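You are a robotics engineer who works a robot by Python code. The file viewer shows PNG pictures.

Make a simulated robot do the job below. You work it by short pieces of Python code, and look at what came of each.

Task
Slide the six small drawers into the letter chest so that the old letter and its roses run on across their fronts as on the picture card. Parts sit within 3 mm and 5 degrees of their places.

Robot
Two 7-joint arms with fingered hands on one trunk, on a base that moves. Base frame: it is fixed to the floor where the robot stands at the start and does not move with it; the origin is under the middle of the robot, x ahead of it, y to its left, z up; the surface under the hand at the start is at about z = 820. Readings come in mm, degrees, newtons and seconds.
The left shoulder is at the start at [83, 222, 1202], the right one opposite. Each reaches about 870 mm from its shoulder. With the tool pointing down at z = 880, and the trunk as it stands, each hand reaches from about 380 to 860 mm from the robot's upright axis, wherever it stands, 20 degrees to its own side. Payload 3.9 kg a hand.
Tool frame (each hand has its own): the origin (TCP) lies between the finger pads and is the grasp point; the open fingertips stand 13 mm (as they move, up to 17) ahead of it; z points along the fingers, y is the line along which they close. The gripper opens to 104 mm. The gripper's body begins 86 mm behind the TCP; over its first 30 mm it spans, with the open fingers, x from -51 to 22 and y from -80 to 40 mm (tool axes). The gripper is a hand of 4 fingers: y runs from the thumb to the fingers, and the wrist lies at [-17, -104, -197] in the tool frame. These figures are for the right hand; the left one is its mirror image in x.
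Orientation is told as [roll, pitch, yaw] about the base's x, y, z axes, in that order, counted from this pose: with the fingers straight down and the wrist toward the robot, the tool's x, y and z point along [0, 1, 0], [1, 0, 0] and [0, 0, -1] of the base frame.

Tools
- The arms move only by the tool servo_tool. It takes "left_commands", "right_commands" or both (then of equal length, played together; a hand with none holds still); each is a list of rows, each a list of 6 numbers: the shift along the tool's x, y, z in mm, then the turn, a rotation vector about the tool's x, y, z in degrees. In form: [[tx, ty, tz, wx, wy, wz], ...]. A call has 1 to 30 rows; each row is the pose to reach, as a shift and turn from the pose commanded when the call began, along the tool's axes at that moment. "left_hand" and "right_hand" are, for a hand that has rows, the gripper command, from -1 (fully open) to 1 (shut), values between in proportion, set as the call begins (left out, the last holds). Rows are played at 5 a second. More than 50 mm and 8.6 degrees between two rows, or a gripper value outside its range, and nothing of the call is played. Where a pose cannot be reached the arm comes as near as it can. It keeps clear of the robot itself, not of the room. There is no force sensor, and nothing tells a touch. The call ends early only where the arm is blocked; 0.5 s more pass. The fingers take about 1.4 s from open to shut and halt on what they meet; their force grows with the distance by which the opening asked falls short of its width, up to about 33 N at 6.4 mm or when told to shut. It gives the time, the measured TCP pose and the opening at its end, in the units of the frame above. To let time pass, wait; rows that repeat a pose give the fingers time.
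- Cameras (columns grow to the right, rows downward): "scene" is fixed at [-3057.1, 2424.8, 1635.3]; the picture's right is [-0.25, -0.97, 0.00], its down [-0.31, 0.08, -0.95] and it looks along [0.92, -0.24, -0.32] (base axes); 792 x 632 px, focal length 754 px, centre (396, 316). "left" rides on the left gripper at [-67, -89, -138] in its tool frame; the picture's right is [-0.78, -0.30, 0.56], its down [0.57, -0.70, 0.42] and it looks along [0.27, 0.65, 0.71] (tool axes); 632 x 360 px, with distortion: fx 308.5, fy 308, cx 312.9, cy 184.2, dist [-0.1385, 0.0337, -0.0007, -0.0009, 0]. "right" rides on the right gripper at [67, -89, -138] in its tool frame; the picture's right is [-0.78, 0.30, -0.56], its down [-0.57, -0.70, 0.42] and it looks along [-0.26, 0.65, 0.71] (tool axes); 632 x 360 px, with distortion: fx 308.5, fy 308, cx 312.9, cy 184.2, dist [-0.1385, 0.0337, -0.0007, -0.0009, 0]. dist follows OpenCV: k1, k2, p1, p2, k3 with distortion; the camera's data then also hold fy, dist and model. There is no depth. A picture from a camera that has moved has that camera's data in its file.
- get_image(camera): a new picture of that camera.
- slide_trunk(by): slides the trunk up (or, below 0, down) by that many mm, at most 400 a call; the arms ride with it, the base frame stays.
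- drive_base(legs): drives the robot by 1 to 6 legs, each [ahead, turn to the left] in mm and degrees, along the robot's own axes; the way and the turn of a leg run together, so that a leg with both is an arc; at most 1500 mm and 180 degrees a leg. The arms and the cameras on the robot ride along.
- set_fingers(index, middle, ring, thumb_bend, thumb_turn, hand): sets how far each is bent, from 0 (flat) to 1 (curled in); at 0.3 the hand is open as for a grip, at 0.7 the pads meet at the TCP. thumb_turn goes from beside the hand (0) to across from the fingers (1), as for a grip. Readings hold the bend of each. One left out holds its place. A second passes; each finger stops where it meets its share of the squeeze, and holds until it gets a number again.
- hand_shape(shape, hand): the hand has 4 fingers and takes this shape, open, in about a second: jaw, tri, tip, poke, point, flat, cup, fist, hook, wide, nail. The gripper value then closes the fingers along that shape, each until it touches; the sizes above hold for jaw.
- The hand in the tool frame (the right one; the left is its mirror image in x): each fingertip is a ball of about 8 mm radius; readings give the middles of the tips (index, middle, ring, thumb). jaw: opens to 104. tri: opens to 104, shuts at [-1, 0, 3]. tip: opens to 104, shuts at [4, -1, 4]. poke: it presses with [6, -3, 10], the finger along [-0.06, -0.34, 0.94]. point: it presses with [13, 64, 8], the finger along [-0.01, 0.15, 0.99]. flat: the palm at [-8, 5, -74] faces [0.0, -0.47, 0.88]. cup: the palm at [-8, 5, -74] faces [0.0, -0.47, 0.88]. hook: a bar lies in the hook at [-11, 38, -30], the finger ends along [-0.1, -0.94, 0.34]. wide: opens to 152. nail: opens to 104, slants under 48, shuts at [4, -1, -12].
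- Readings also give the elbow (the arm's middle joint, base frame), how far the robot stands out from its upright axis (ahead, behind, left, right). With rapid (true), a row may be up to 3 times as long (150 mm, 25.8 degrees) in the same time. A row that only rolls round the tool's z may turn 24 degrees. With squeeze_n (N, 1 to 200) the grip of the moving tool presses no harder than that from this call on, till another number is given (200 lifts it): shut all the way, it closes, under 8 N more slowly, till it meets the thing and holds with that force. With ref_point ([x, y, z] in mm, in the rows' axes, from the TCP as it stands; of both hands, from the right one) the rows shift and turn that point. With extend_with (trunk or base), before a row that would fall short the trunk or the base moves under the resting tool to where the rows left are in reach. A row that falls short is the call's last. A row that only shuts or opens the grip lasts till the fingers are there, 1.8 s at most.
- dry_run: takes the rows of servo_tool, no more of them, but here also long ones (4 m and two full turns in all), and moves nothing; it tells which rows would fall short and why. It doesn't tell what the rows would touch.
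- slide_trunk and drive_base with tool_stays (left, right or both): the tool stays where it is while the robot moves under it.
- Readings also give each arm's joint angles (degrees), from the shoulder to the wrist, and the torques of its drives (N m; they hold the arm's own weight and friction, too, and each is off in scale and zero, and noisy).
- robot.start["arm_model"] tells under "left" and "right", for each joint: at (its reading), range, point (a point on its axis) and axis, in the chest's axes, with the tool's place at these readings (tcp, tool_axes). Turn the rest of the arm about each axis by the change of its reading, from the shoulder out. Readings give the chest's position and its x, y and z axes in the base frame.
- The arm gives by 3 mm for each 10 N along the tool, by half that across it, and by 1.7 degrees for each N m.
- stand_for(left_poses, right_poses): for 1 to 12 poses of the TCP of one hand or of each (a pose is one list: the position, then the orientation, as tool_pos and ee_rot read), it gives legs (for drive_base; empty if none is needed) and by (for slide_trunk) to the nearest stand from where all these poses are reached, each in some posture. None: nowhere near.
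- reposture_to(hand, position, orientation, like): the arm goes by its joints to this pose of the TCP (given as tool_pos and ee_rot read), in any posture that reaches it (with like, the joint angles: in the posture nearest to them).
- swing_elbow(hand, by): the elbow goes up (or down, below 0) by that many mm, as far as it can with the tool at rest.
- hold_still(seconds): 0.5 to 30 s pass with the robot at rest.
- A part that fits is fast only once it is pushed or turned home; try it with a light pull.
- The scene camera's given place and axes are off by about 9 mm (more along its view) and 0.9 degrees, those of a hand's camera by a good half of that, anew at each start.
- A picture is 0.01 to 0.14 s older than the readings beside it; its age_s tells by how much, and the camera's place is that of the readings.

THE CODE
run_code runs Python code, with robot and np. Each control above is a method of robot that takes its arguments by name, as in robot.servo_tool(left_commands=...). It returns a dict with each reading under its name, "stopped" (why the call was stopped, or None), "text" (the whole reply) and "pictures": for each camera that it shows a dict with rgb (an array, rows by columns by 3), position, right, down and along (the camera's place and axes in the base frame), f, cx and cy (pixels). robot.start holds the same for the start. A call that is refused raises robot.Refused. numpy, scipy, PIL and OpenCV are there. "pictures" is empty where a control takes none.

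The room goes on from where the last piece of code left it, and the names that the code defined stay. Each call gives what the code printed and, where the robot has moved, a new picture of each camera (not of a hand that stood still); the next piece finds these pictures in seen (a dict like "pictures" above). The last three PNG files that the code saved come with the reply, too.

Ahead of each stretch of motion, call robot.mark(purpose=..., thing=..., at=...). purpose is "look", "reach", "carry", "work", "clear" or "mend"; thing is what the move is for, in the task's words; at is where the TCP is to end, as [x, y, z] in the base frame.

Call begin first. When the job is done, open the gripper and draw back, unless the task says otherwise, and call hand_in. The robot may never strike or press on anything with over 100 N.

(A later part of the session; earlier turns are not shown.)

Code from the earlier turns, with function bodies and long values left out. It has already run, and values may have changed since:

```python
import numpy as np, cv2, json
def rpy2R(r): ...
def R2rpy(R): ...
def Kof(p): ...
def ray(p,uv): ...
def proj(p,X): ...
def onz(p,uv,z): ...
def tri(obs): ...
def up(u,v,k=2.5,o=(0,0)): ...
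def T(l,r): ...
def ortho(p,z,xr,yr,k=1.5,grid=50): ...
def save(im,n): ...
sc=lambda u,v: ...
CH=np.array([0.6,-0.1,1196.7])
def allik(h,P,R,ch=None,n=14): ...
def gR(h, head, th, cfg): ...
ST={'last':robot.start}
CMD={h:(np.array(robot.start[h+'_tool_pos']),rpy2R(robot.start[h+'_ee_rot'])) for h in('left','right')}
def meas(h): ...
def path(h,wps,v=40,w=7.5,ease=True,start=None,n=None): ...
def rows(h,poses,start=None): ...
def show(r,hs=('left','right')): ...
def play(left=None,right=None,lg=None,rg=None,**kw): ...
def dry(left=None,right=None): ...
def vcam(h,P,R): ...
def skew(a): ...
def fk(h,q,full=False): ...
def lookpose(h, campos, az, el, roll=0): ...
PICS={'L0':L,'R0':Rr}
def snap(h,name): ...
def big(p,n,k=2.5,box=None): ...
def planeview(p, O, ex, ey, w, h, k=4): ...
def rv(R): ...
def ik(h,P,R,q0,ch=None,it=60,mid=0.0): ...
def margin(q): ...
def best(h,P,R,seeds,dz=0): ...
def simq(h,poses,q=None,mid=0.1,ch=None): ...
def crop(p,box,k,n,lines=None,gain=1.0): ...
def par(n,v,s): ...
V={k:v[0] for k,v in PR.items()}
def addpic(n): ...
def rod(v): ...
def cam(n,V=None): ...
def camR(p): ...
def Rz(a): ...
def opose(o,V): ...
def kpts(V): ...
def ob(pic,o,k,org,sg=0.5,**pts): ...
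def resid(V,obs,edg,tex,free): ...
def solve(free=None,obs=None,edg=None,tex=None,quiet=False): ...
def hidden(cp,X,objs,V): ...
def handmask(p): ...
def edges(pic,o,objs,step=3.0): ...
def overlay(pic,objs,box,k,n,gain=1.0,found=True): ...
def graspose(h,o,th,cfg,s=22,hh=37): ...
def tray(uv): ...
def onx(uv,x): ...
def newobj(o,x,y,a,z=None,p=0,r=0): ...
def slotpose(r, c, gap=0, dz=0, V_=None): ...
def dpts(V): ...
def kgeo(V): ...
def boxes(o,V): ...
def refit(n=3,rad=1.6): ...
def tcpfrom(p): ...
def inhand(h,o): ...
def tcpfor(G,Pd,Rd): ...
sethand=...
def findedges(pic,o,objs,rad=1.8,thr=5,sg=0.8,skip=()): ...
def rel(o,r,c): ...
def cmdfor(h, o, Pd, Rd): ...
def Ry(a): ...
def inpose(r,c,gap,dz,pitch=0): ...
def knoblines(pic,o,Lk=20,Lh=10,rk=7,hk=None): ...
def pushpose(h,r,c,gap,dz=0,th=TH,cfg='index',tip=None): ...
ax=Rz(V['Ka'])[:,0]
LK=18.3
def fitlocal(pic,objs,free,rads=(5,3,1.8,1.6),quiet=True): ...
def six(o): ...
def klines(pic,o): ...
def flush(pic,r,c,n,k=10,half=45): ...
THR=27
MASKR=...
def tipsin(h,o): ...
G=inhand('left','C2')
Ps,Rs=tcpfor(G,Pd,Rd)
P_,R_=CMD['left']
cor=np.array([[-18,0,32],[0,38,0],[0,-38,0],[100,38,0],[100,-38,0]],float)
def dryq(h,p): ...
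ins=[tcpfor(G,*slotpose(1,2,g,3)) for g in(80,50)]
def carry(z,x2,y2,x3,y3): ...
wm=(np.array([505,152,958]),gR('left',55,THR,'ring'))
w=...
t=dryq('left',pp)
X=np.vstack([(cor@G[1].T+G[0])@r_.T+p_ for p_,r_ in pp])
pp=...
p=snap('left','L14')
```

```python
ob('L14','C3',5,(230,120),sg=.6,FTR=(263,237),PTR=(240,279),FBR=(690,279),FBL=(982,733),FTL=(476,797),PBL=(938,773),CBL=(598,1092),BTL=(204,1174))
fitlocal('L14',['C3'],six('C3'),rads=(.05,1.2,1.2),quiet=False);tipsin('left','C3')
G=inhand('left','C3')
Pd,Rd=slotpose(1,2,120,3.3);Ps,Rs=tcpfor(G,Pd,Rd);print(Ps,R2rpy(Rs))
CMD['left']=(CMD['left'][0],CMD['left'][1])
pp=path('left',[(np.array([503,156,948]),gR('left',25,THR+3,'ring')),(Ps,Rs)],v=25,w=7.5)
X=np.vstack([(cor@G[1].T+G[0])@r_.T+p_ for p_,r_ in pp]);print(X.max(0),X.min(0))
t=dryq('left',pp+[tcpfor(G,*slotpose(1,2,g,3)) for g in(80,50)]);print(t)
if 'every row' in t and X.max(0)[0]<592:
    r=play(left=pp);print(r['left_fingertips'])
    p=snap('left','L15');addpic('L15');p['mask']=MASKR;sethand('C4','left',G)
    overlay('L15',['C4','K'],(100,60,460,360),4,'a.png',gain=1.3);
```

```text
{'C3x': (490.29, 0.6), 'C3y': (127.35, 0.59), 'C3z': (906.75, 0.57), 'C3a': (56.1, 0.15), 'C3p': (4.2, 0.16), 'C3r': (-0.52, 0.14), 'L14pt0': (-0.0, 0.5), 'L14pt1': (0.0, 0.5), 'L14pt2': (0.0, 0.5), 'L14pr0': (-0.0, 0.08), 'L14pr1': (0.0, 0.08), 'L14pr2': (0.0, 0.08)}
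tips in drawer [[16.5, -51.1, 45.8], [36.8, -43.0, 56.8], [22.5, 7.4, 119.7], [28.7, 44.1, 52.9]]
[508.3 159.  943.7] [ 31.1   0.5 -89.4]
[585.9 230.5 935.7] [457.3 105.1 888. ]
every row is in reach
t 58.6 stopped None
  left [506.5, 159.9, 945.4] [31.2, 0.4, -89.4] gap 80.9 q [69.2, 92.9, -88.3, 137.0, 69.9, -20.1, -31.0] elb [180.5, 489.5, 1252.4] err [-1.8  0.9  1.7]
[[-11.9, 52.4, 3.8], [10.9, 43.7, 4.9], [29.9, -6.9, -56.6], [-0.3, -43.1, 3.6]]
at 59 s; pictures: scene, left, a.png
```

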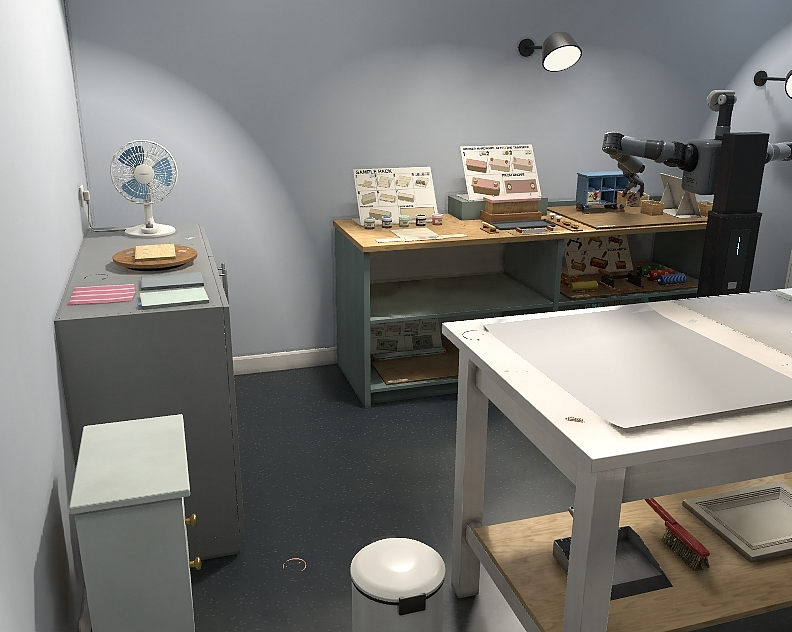

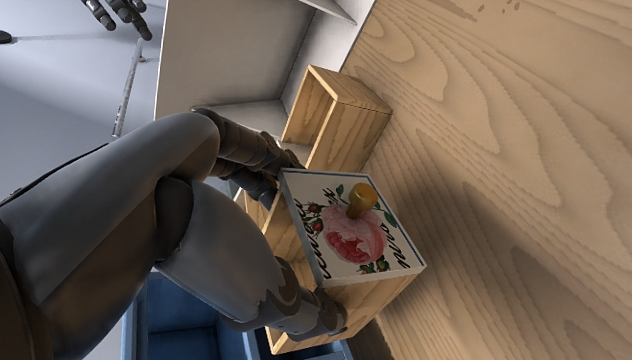

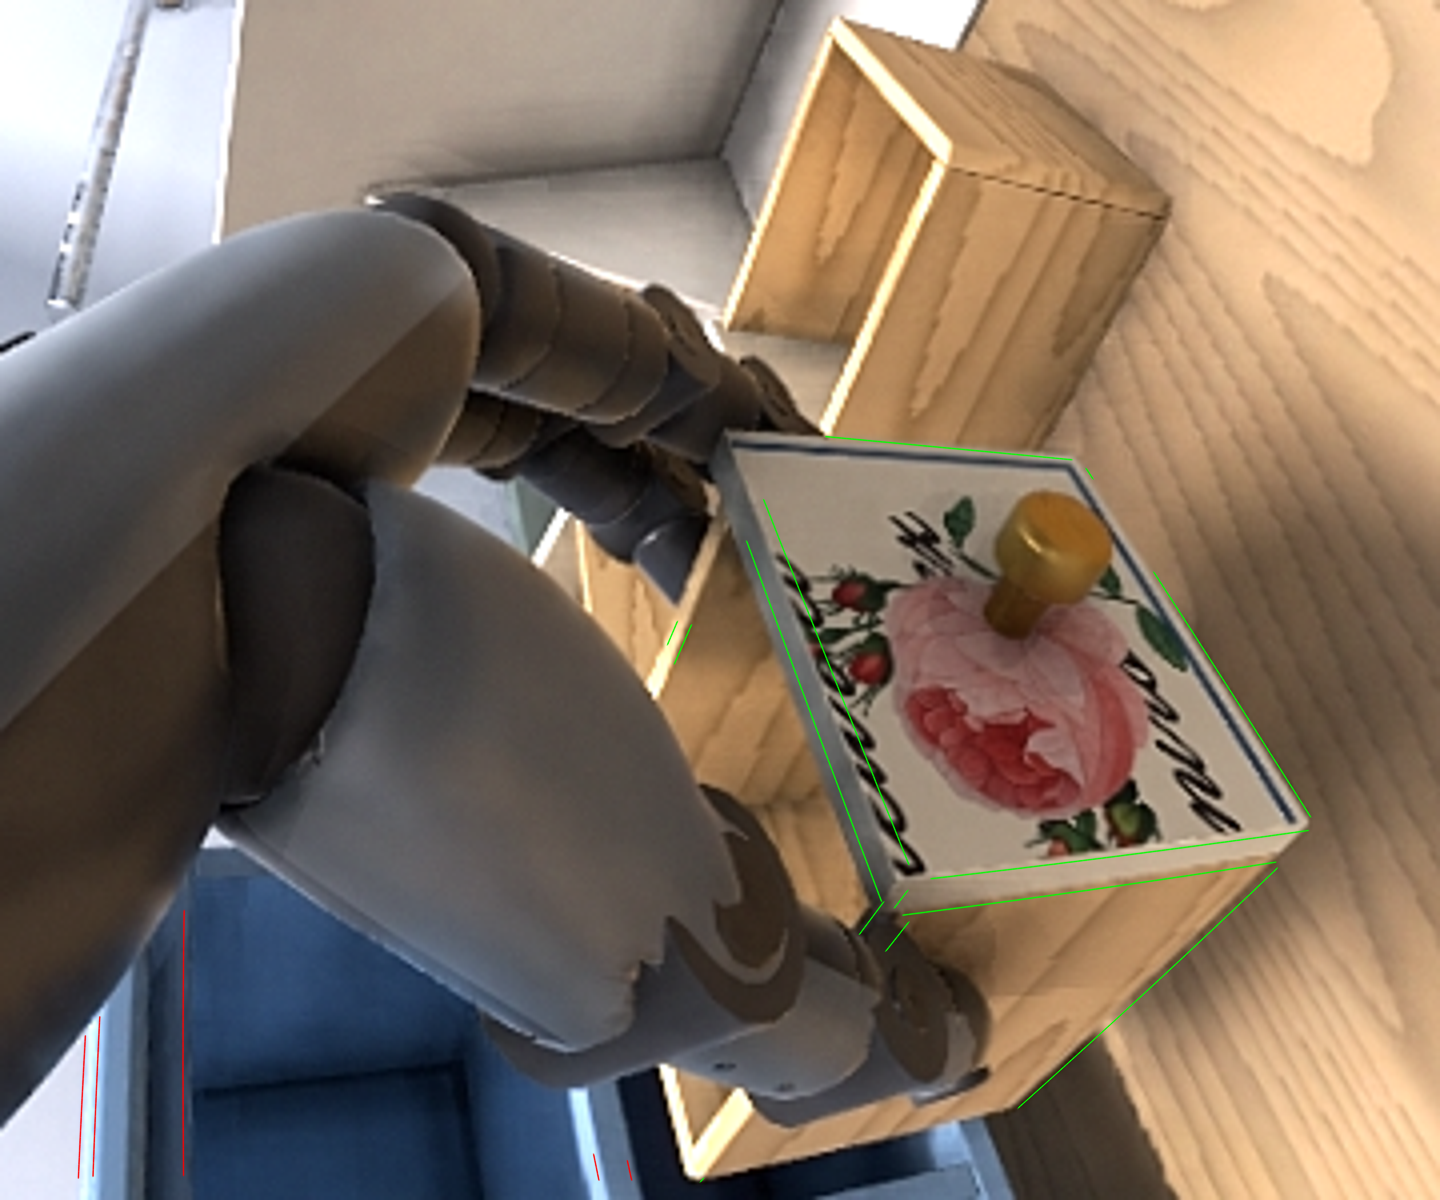

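```python
MASKR=[[(0,195),(60,160),(195,102),(225,108),(278,145),(308,170),(283,172),(272,214),(250,196),(262,215),(280,256),(300,284),(324,285),(350,306),(350,336),(295,345),(280,333),(240,336),(218,322),(152,270),(95,345),(85,360),(0,360)]]
PICS['L15']['mask']=MASKR
ob('L15','C4',4,(100,60),sg=.6,FTR=(728,432),PTR=(709,464),FBR=(1072,457),FBL=(1309,823),FTL=(900,879),PBL=(1273,858),CBL=(1003,1107),BTL=(693,1182))
fitlocal('L15',['C4'],six('C4'),rads=(.05,),quiet=True)
fitlocal('L15',['C4','K','B'],six('C4'),rads=(1.5,1.2,1.2),quiet=False);tipsin('left','C4');rel('C4',1,2)
print('tcp from picture',tcpfrom(PICS['L15'])[0],'reading',PICS['L15']['tcp'],'cmd',CMD['left'][0])
overlay('L15',['C4','K','B'],(100,60,460,360),4,'a.png',gain=1.3);
```

```text
{'C4x': (481.71, 0.33), 'C4y': (156.62, 0.25), 'C4z': (891.41, 0.23), 'C4a': (2.07, 0.13), 'C4p': (1.0, 0.13), 'C4r': (-0.29, 0.13), 'L15pt0': (-0.78, 0.29), 'L15pt1': (0.47, 0.32), 'L15pt2': (-0.05, 0.25), 'L15pr0': (-0.05, 0.06), 'L15pr1': (-0.11, 0.06), 'L15pr2': (-0.08, 0.05)}
tips in drawer [[14.6, -49.9, 44.2], [34.7, -41.9, 55.5], [19.3, 8.3, 118.3], [26.7, 45.2, 51.8]]
C4 front [-120.65, -0.45, 6.7] back [-20.98, -0.24, 4.96] yaw,pitch,roll [0.12, 1.0, -0.29]
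tcp from picture [507.5 159.4 944.4] reading [506.5 159.9 945.4] cmd [508.3 159.  943.7]
at 59 s; pictures: a.png
```

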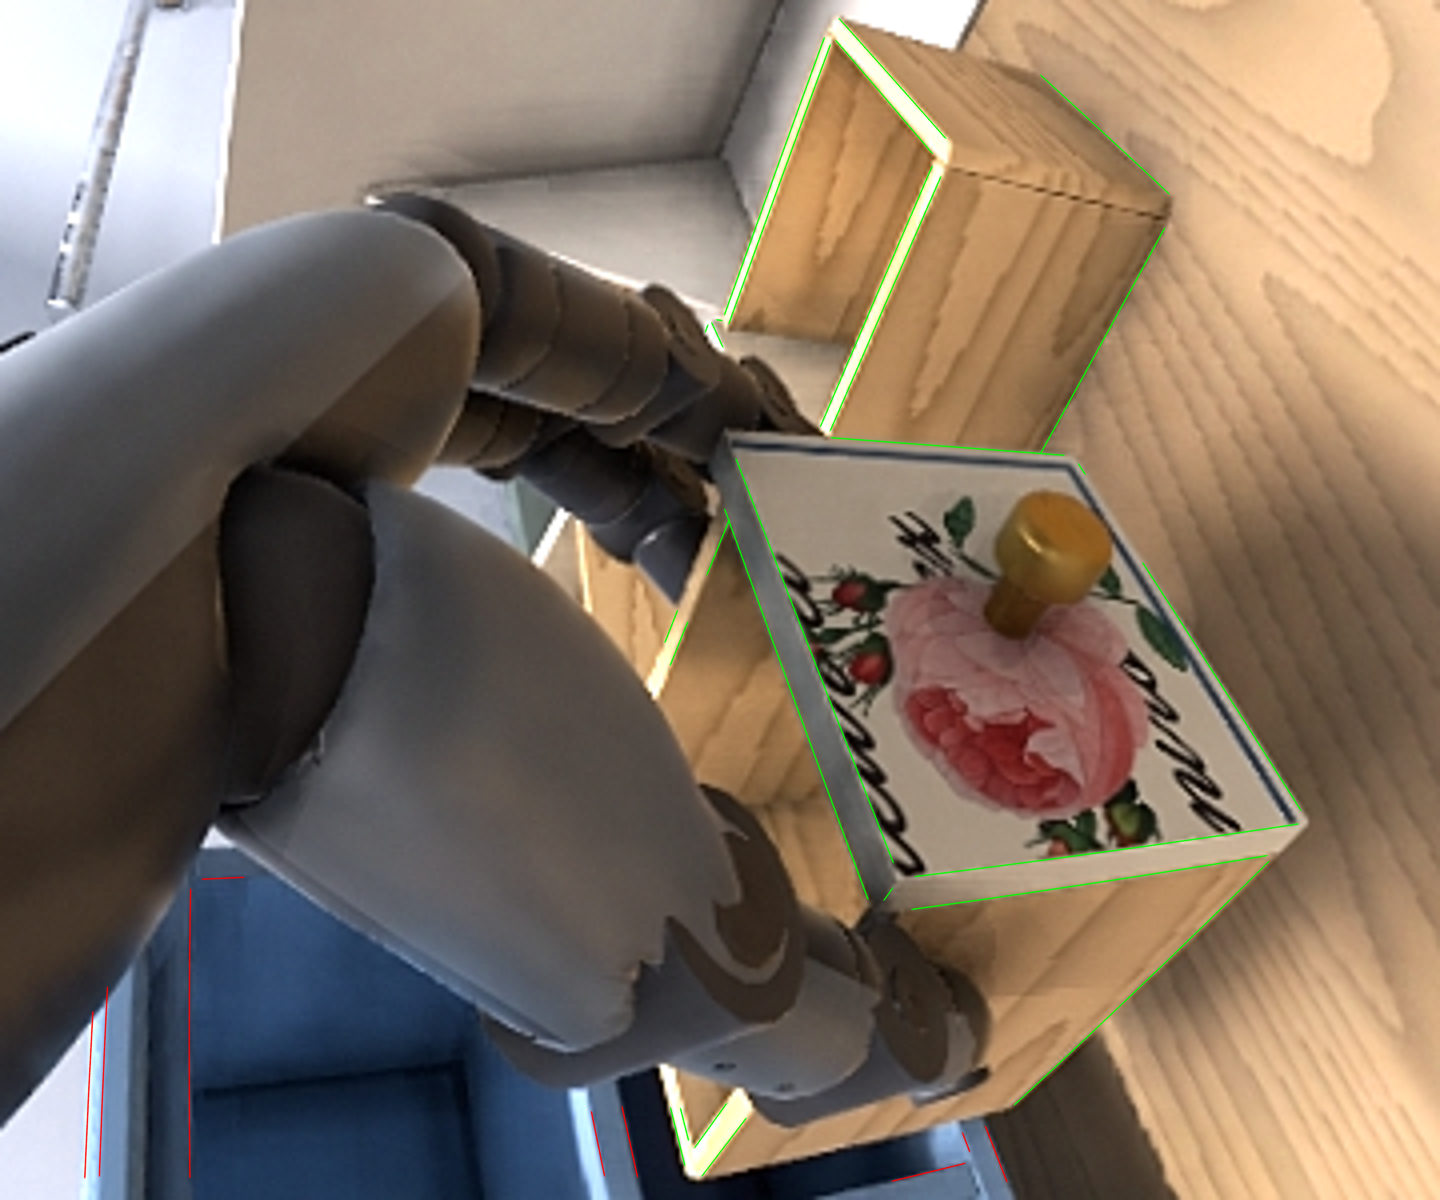

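```python
w=[cmdfor('left','C4',*inpose(1,2,108,4.2,.3)),cmdfor('left','C4',*inpose(1,2,72,3.8,.3)),cmdfor('left','C4',*inpose(1,2,49,2.2,.3))]
G=inhand('left','C4')
pp=path('left',w,v=10)
TIPM=np.array([11.1,60.3,3.7])
pre=pushpose('left',1,2,49+4+8,-7,th=31,cfg='ring',tip=TIPM);end=pushpose('left',1,2,-.5,0,th=31,cfg='ring',tip=TIPM)
seq=pp+path('left',[(w[-1][0]-ax*55,w[-1][1]),pre],start=w[-1],v=25)+[end]
for (p_,r_),(q,ep,er) in list(zip(seq,simq('left',seq,mid=0))): print(p_.round(),q.round(),(fk('left',q,True)[2][3]+CH).round())
print(dryq('left',seq))
```

```text
[513. 159. 943.] [ 69.  92. -88. 136.  70. -20. -31.] [ 189.  488. 1254.]
[522. 160. 942.] [ 70.  90. -88. 134.  71. -20. -32.] [ 195.  487. 1252.]
[532. 160. 941.] [ 70.  89. -88. 132.  72. -20. -34.] [ 201.  484. 1251.]
[541. 160. 941.] [ 71.  88. -89. 130.  75. -20. -36.] [ 207.  482. 1250.]
[551. 161. 941.] [ 72.  87. -89. 128.  78. -21. -38.] [ 214.  479. 1250.]
[560. 161. 941.] [ 73.  85. -89. 126.  81. -21. -41.] [ 220.  476. 1249.]
[570. 161. 940.] [ 73.  84. -88. 124.  83. -21. -43.] [ 226.  473. 1248.]
[576. 161. 940.] [ 74.  83. -88. 123.  85. -22. -44.] [ 231.  470. 1247.]
[579. 162. 940.] [ 74.  82. -88. 122.  86. -22. -45.] [ 233.  469. 1246.]
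[568. 161. 940.] [ 73.  84. -89. 124.  82. -21. -42.] [ 226.  473. 1248.]
[544. 160. 940.] [ 72.  87. -89. 129.  76. -20. -37.] [ 211.  480. 1250.]
[521. 160. 939.] [ 70.  91. -89. 134.  70. -20. -32.] [ 194.  487. 1253.]
[509. 178. 930.] [ 68.  94. -91. 135.  71. -17. -34.] [ 179.  492. 1256.]
[504. 198. 919.] [ 68.  96. -92. 135.  76. -15. -41.] [ 168.  494. 1260.]
[502. 212. 911.] [ 68.  97. -94. 134.  82. -14. -47.] [ 163.  495. 1262.]
[502. 218. 908.] [ 69.  98. -94. 134.  85. -14. -50.] [ 161.  496. 1263.]
[564. 220. 915.] [ 73.  89. -91. 121. 103. -19. -63.] [ 203.  483. 1255.]
every row is in reach
at 59 s; pictures: scene
```

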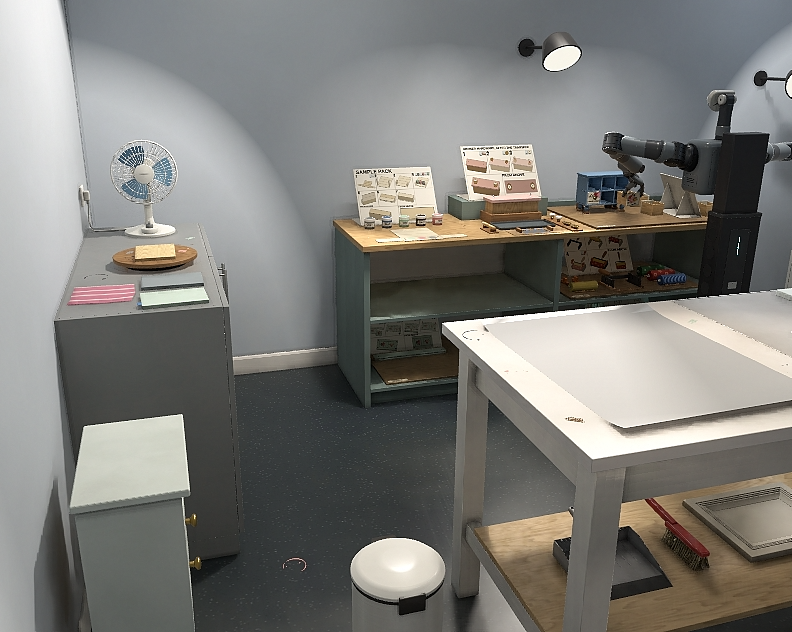

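```python
robot.mark(purpose='carry',thing='bottom right drawer',at=[float(x) for x in w[-1][0]])
r=play(left=pp);print(r['left_fingertips'])
p=snap('left','L16');addpic('L16');p['mask']=MASKR;sethand('C5','left',G)
overlay('L16',['C5','K'],(100,60,460,360),4,'a.png',gain=1.3);
```

```text
t 60.8 stopped None
  left [577.9, 161.5, 941.7] [31.7, 1.0, -89.8] gap 81.0 q [72.5, 82.1, -87.6, 121.7, 85.3, -21.7, -45.1] elb [232.6, 469.2, 1246.4] err [-1.4 -0.   2.1]
[[-11.9, 52.4, 3.8], [10.9, 43.7, 4.9], [29.9, -6.9, -56.6], [-0.3, -43.1, 3.6]]
at 61 s; pictures: scene, left, a.png
```

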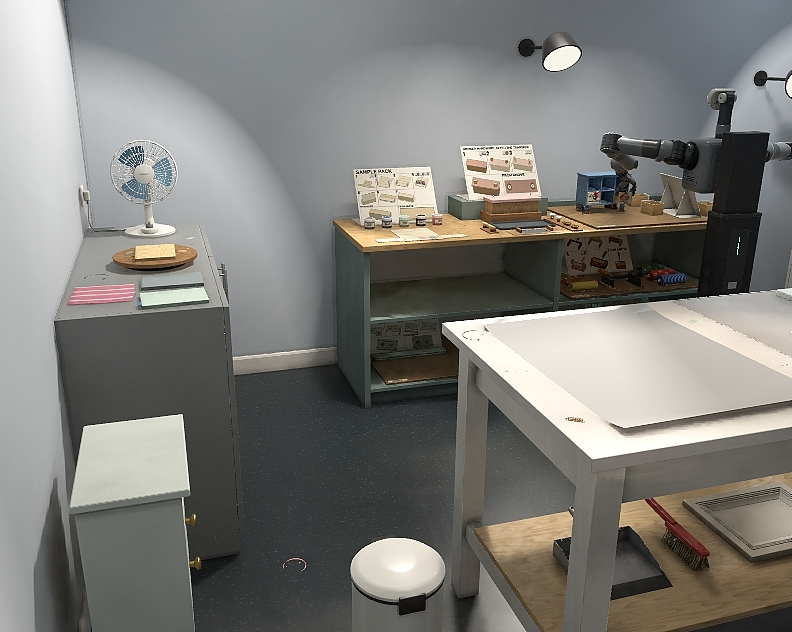

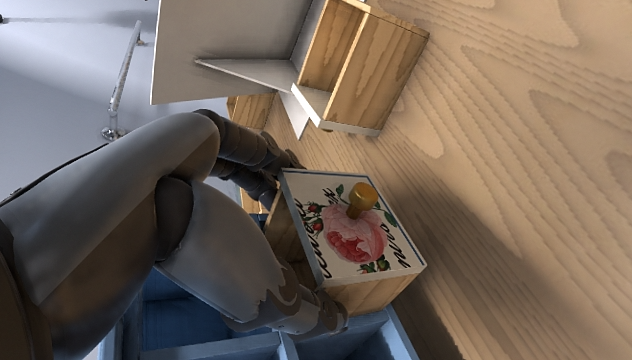

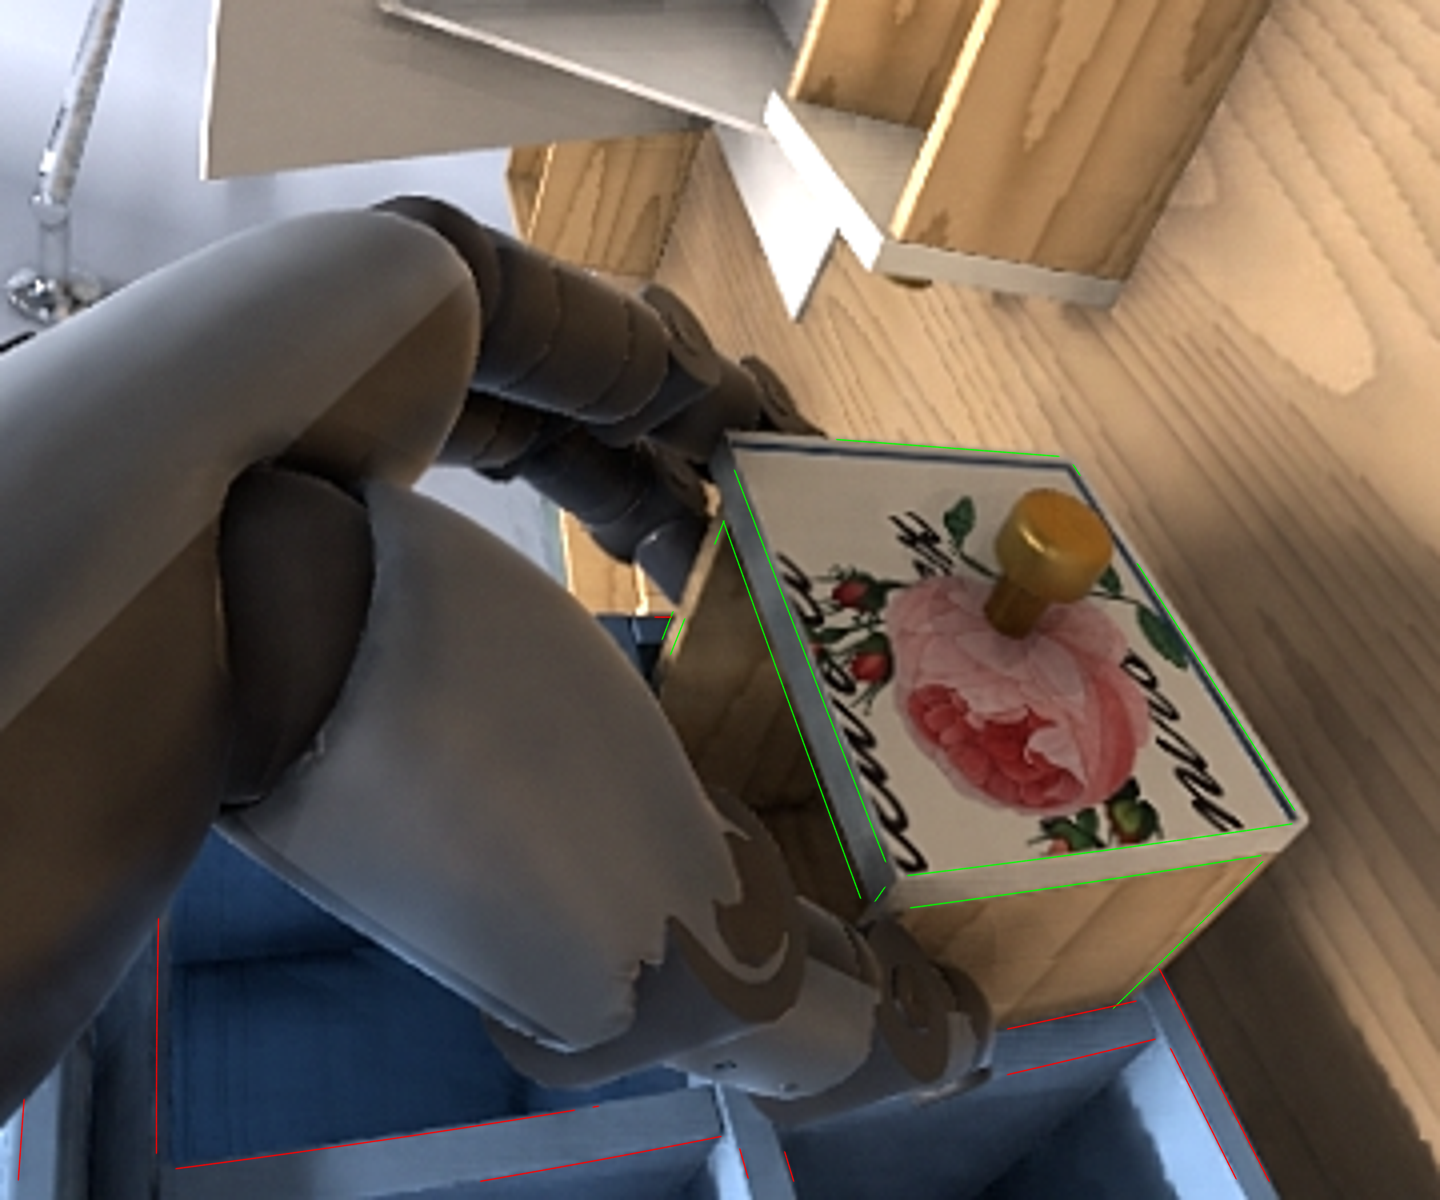

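```python
P_,R_=CMD['left']
pre=pushpose('left',1,2,50+4+8,-7,th=31,cfg='ring',tip=TIPM)
pp=[CMD['left']]*2+path('left',[(P_-ax*52+[0,0,2],R_),((P_-ax*79)*.65+pre[0]*.35,R_),pre],v=25)
robot.mark(purpose='reach',thing='knob of the bottom right drawer',at=[float(x) for x in pre[0]])
r=play(left=pp,lg=-1);print(r['left_fingertips'],r['left_shape'])
p=snap('left','L17');addpic('L17')
P,R=slotpose(1,2,49,-4.5);newobj('C6',P[0],P[1],V['Ka'],P[2],-7,0)
fitlocal('L17',['C6','K'],six('C6'),rads=(3,1.8,1.4),quiet=False);rel('C6',1,2)
P,R=opose('C6',V);kn=P+R@[-LK,0,V['Hf']/2];Pt,Rt=meas('left');tip=Pt+Rt@np.array(ST['last']['left_fingertips'][1]);print('knob',kn,'tip',tip)
overlay('L17',['C6','K'],(100,60,460,360),4,'a.png',gain=1.3);
```

```text
t 67.9 stopped None
  left [501.7, 217.7, 908.3] [31.3, 0.0, -87.9] gap 97.1 q [64.6, 97.2, -91.3, 133.8, 80.6, -13.4, -47.6] elb [160.8, 496.8, 1257.3] err [ 0.6 -0.4  0.5]
[[-12.4, 59.3, 3.4], [10.1, 60.7, 4.2], [30.7, -7.5, -54.0], [-0.9, -59.9, 1.6]] tri
{'C6x': (554.17, 25.57), 'C6y': (159.58, 29.97), 'C6z': (881.65, 15.75), 'C6a': (2.77, 12.47), 'C6p': (-6.98, 15.0), 'C6r': (-1.22, 8.4), 'L17pt0': (0.25, 0.33), 'L17pt1': (-0.18, 0.34), 'L17pt2': (0.17, 0.46), 'L17pr0': (0.03, 0.07), 'L17pr1': (0.03, 0.07), 'L17pr2': (-0.01, 0.07)}
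C6 front [-48.14, 0.04, -3.07] back [50.8, 1.44, 9.04] yaw,pitch,roll [0.81, -6.98, -1.22]
knob [532.  159.2 911.8] tip [514.7 157.4 910. ]
at 68 s; pictures: scene, left, a.png
```

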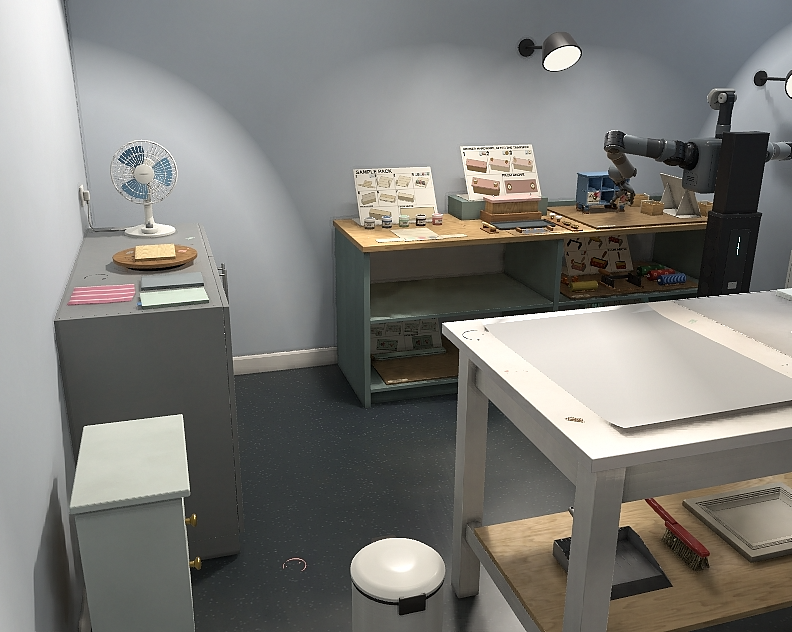

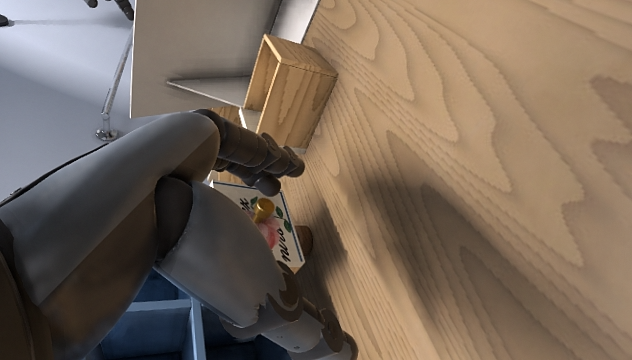

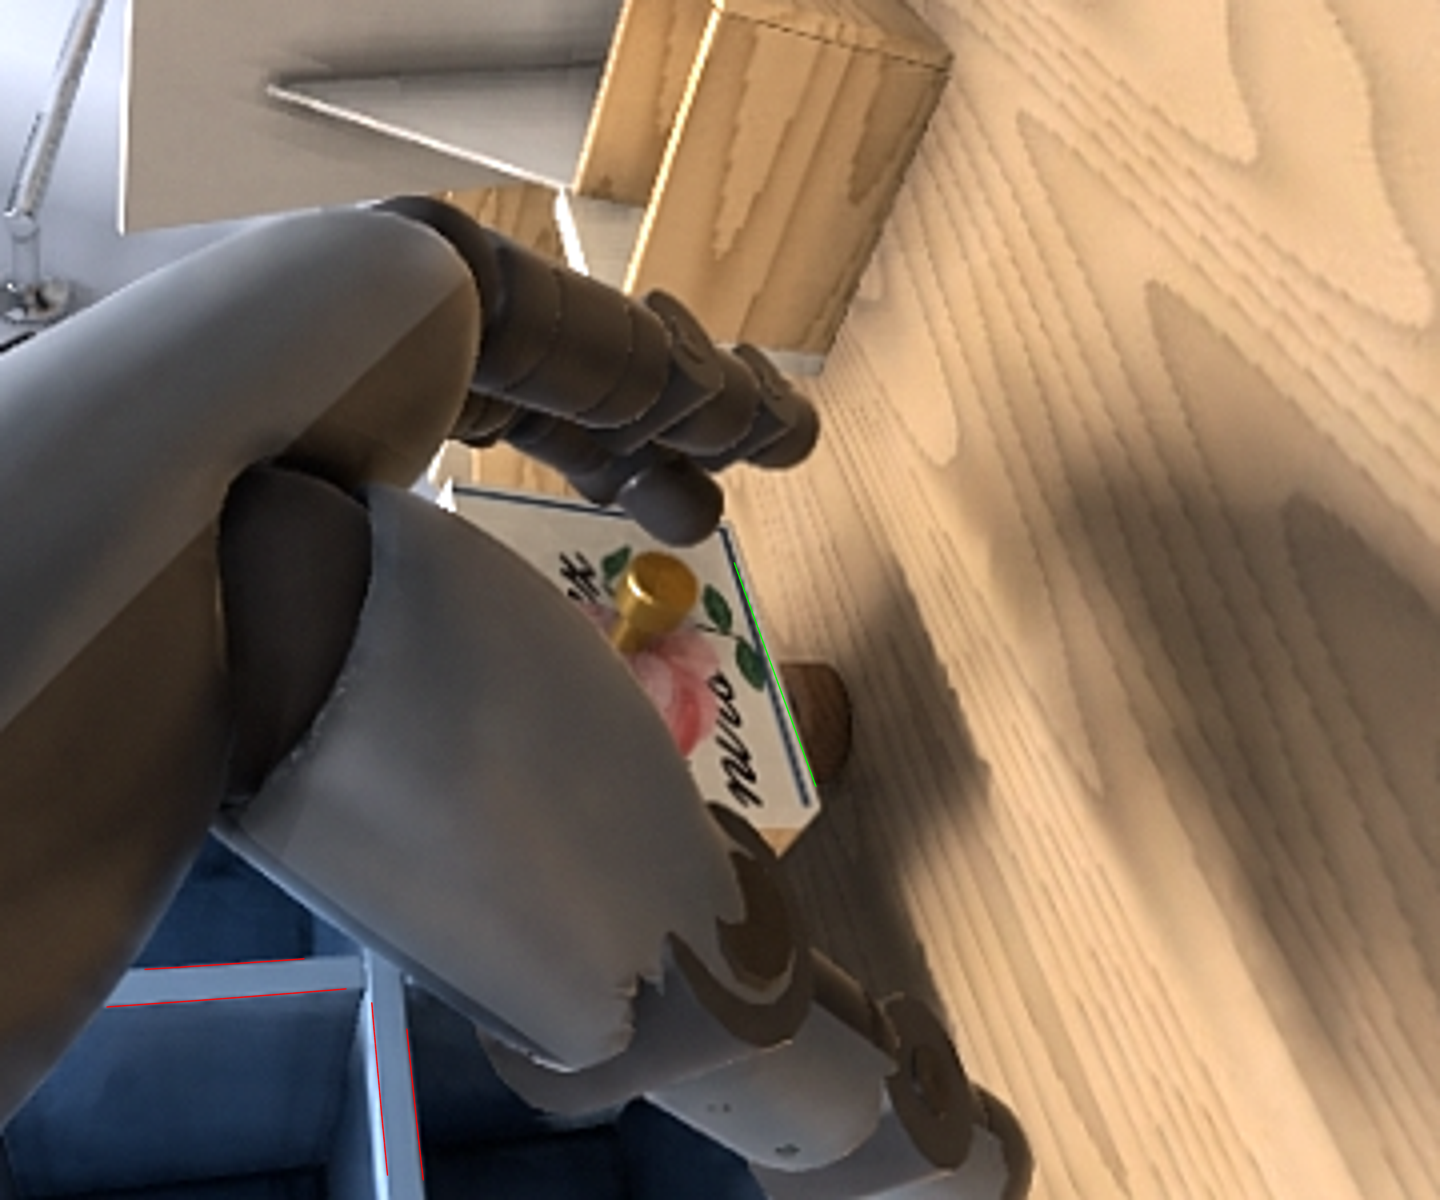

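```python
TIPM=np.array(ST['last']['left_fingertips'][1])
kw=dict(th=31,cfg='ring',tip=TIPM)
w=[pushpose('left',1,2,50,-7,**kw),pushpose('left',1,2,28,-2.5,**kw),pushpose('left',1,2,-0.7,0,**kw)]
pp=path('left',w,v=10);t=dryq('left',pp);print(t)
if 'every row' in t:
    robot.mark(purpose='work',thing='bottom right drawer',at=[float(x) for x in w[-1][0]])
    r=play(left=pp);print(r['left_fingertips'])
    p=snap('left','L18');addpic('L18')
    fitlocal('L18',['K','B'],[],rads=(2,1.3),quiet=False)
    flush('L18',1,2,'a.png',7,60)
```

```text
every row is in reach
t 72.0 stopped None
  left [562.5, 221.4, 916.5] [31.0, -0.1, -88.5] gap 97.1 q [69.6, 88.4, -88.6, 120.8, 102.0, -19.1, -64.1] elb [203.3, 483.5, 1253.6] err [-1.8  0.8  0.7]
[[-12.4, 59.3, 3.4], [10.1, 60.7, 4.2], [30.7, -7.5, -54.0], [-0.9, -59.9, 1.6]]
{'L18pt0': (0.32, 0.26), 'L18pt1': (-0.06, 0.29), 'L18pt2': (0.29, 0.29), 'L18pr0': (0.02, 0.06), 'L18pr1': (-0.02, 0.06), 'L18pr2': (-0.15, 0.05)}
px per mm depth [-0.4  0.8]
at 72 s; pictures: scene, left, a.png
```

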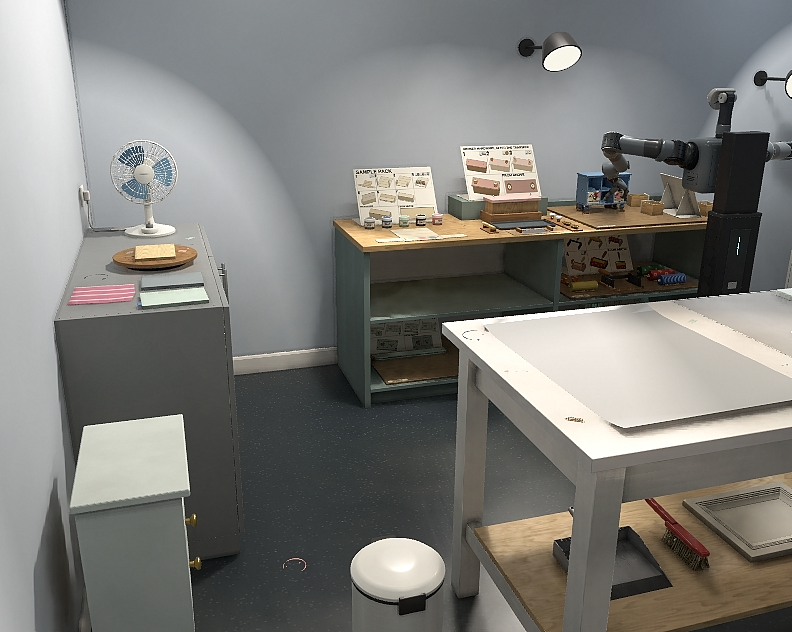

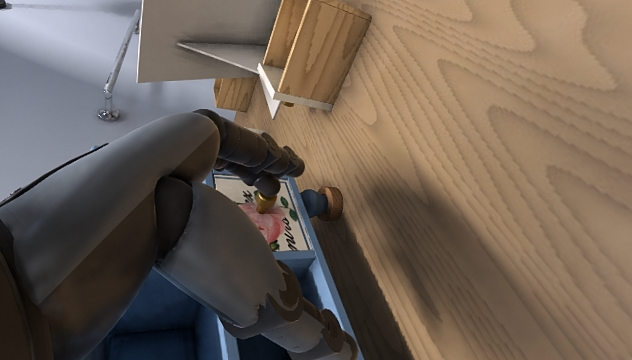

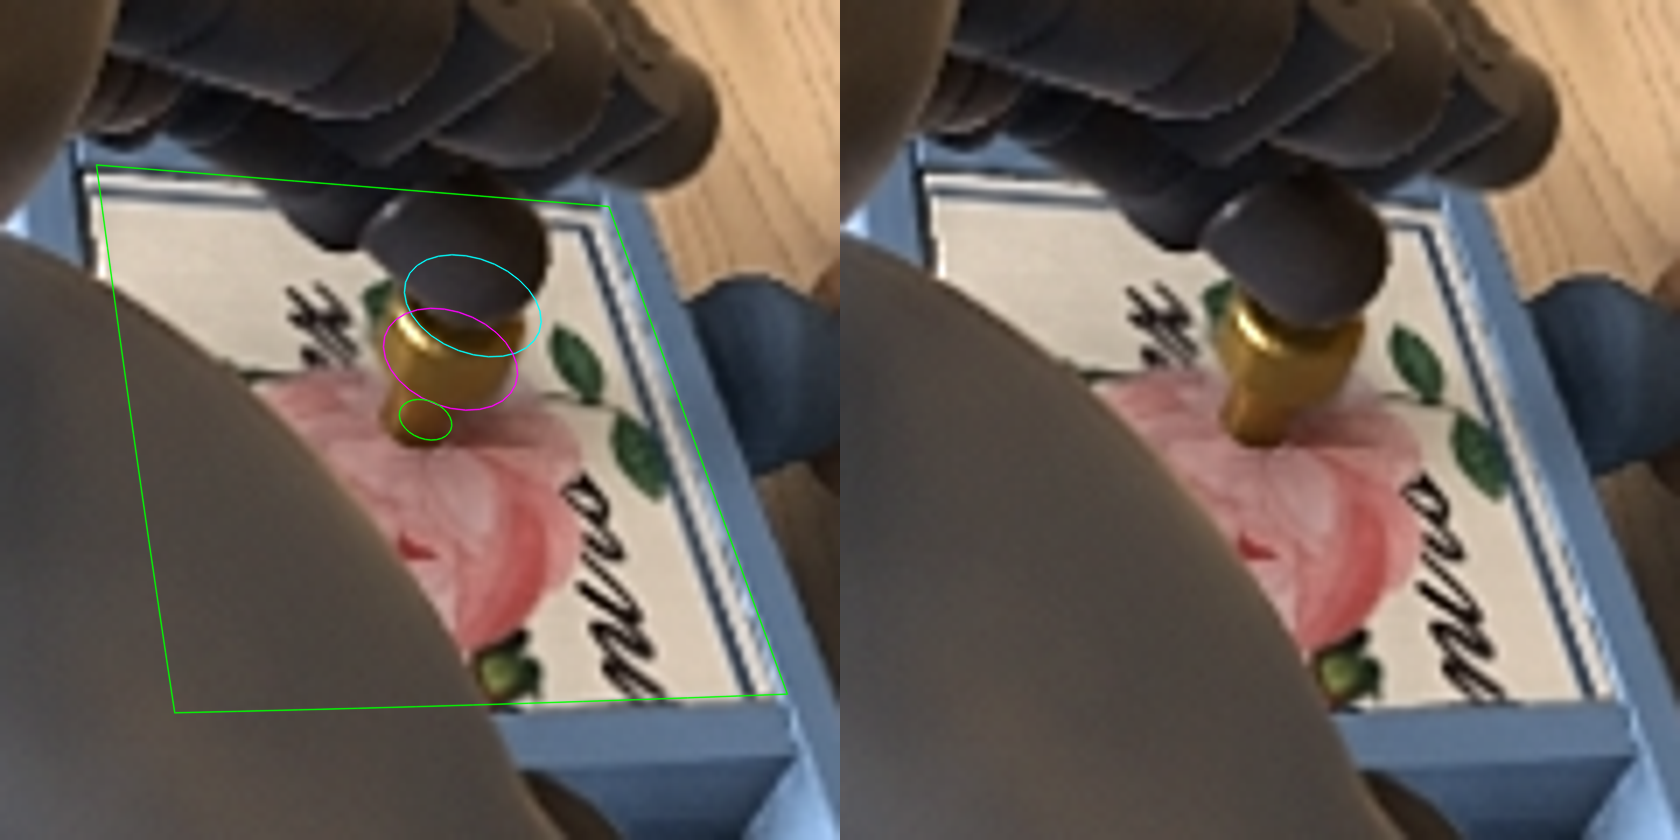

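```python
def boxdist(X,P,R,lo,hi):
    q=(np.atleast_2d(X)-P)@R;return np.linalg.norm(q-np.clip(q,lo,hi),axis=1)
Ctf=tri([(cam('R0'),up(611,614)),(cam('R1'),up(809,688))])[0];Cbf=tri([(cam('R0'),up(611,770)),(cam('R1'),up(335,730))])[0];Ctn=onz(cam('R1'),up(793,12),Ctf[2]);print(Ctf,Cbf,Ctn)
cex=(Ctf-Ctn)/np.linalg.norm(Ctf-Ctn);cey=Cbf-Ctf;cey-=cex*(cey@cex);CH_=np.linalg.norm(cey)+10;cey/=np.linalg.norm(cey);CR=np.c_[cex,cey,np.cross(cex,cey)];CW_=np.linalg.norm(Ctf-Ctn)
def spheres(h,P,R,q=None,op=60):
    s=1 if h=='right' else -1
    L_=[('wrist',(-17,-104,-197),40),('flange',(-17,-86,-173),32),('flange',(-17,-68,-149),30),('heel',(-12,-48,-122),30),('palm',(-30,-20,-105),21),('palm',(3,-20,-105),21),('palm',(-33,15,-92),18),('palm',(6,15,-92),18),
        ('cam',(67,-89,-138),20),('thumb',(0,-op,2),9),('thumb',(0,-op+9,-22),11),('thumb',(3,-38,-48),15),('thumb',(3,-22,-78),20),('ring',(-32,25,-31),11)]
    for x in(12,-11): L_+=[('finger',(x,op,3),9),('finger',(x,op+2,-20),10),('finger',(x,52,-42),11),('finger',(x,35,-72),12)]
    out=[(n,P+R@(np.array(p)*[s,1,1]),r) for n,p,r in L_]
    if q is not None:
        pts=fk(h,q,True)[2]+np.array(ST['last']['chest position'])
        out+=[('fore',pts[3]+(pts[5]-pts[3])*t,45-8*t) for t in np.linspace(0,.9,8)]
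    return out
def clear(h,poses,qs=None,op=60):
    res={}
    Pk,Rk=opose('K',V);w=V['cW']/2
    for i,(P,R) in enumerate(poses):
        sp=spheres(h,P,R,None if qs is None else qs[i][0],op);X=np.array([s[1] for s in sp]);rr=np.array([s[2] for s in sp])
        d={'chest':np.minimum(boxdist(X,Pk,Rk,[0,-w,0],[106,w,205]),boxdist(X,Pk,Rk,[-6.3,-w-7.6,200],[106,w+7.6,208])),'card':boxdist(X,Ctn,CR,[0,0,-3],[CW_,CH_,3])}
        for k,v in d.items():
            for s_,x in zip(sp,v-rr):
                if x<res.get((k,s_[0]),(30,))[0]: res[(k,s_[0])]=(round(float(x)),i)
    return res
for th in(0,4,8):
    Pg,Rg=graspose('left','B',th,'index',25,54);print(th,Pg,clear('left',[(Pg+[0,0,z],Rg) for z in(0,15,30,60)]))
    for g in(118,56):
        Pd,Rd=slotpose(1,1,g,3);Ps=Pd+Rd@[25,0,54];Rs=gR('left',V['Ka'],th,'index')
        print('   ',g,clear('left',[(Ps,Rs)],op=45),[None if q is None else q.round().tolist() for q in[best('left',Ps,Rs,[[100,60,-105,120,70,-90,160]],dz) for dz in(0,-80)]])
```

```text
[ 669.1 -114.1 1029.3] [ 660.5 -205.   841.5] [ 363.6  -90.6 1029.3]
0 [542.6  15.8 888. ] {('chest', 'wrist'): (23, 0), ('chest', 'flange'): (18, 0)}
    118 {('chest', 'cam'): (23, 0)} [[98.0, 64.0, -109.0, 120.0, 84.0, -96.0, 165.0], [116.0, 66.0, -116.0, 122.0, 96.0, -96.0, 160.0]]
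    56 {('chest', 'heel'): (13, 0), ('chest', 'palm'): (1, 0), ('chest', 'cam'): (18, 0), ('chest', 'thumb'): (6, 0), ('chest', 'finger'): (7, 0)} [[97.0, 57.0, -108.0, 105.0, 85.0, -94.0, 157.0], [112.0, 59.0, -114.0, 107.0, 95.0, -95.0, 152.0]]
4 [542.6  15.8 888. ] {('chest', 'wrist'): (13, 0), ('chest', 'flange'): (6, 0), ('chest', 'heel'): (28, 2)}
    118 {} [[93.0, 66.0, -104.0, 123.0, 78.0, -98.0, 168.0], [114.0, 68.0, -114.0, 125.0, 91.0, -96.0, 164.0]]
    56 {('chest', 'heel'): (20, 0), ('chest', 'palm'): (7, 0), ('chest', 'cam'): (22, 0), ('chest', 'thumb'): (11, 0), ('chest', 'finger'): (10, 0)} [[94.0, 59.0, -104.0, 109.0, 79.0, -95.0, 161.0], [110.0, 62.0, -112.0, 111.0, 90.0, -95.0, 157.0]]
8 [542.6  15.8 888. ] {('chest', 'wrist'): (3, 0), ('chest', 'flange'): (-5, 0), ('chest', 'heel'): (22, 2)}
    118 {} [[86.0, 68.0, -98.0, 126.0, 72.0, -101.0, 171.0], [111.0, 71.0, -111.0, 128.0, 86.0, -97.0, 168.0]]
    56 {('chest', 'heel'): (27, 0), ('chest', 'palm'): (14, 0), ('chest', 'cam'): (26, 0), ('chest', 'thumb'): (16, 0), ('chest', 'finger'): (10, 0)} [[88.0, 61.0, -99.0, 112.0, 72.0, -98.0, 164.0], [108.0, 64.0, -109.0, 114.0, 85.0, -96.0, 160.0]]
at 72 s; pictures: none, as the robot has not moved
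```

```python
THB=2
Pg,Rg=graspose('left','B',THB,'index',26,55);Ph=Pg+[-3,0,58]
P_,R_=CMD['left']
w=[(P_-ax*30+[0,-4,10],R_),(np.array([518,120,952]),gR('left',3,16,'ring')),(Ph,Rg)]
pp=path('left',w,v=35);qs=simq('left',pp,mid=0);print(len(pp),clear('left',pp[1:],qs[1:]))
Pd,Rd=slotpose(1,1,118,3);Ps=Pd+Rd@[26,0,55];Rs=gR('left',V['Ka'],THB,'index')
rest=[(Pg,Rg),(Pg+[-10,0,70],Rg),(np.array([505,110,965]),gR('left',225,THB,'index')),(np.array([500,200,960]),gR('left',275,THB,'index')),(np.array([497,235,950]),gR('left',325,THB,'index')),(Ps,Rs),(Ps+ax*60,Rs)]
t=dryq('left',pp+rest);print(t)
if 'every row' in t:
    robot.mark(purpose='reach',thing='bottom middle drawer',at=[float(x) for x in Ph])
    r=play(left=pp);print(r['left_fingertips'])
    p=snap('left','L19');addpic('L19')
    fitlocal('L19',['B'],['Bx','By','Ba'],rads=(2.5,1.6),quiet=False)
    overlay('L19',['B','K'],(100,0,560,360),3,'a.png',gain=1.2)
```

```text
9 {}
every row is in reach
t 76.3 stopped None
  left [538.0, 15.9, 946.9] [-2.3, 0.2, -85.0] gap 96.5 q [83.1, 56.8, -84.0, 104.8, 112.9, -44.6, -30.4] elb [330.2, 378.4, 1237.3] err [-0.6  0.1 -0.1]
[[-12.4, 59.3, 3.4], [10.7, 58.8, 4.0], [30.7, -7.5, -54.0], [-0.9, -59.9, 1.6]]
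{'Bx': (568.87, 0.6), 'By': (16.92, 0.63), 'Ba': (184.82, 0.2), 'L19pt0': (0.2, 0.46), 'L19pt1': (0.17, 0.47), 'L19pt2': (0.28, 0.41), 'L19pr0': (-0.01, 0.07), 'L19pr1': (0.03, 0.07), 'L19pr2': (-0.01, 0.08)}
at 76 s; pictures: scene, left, a.png
```

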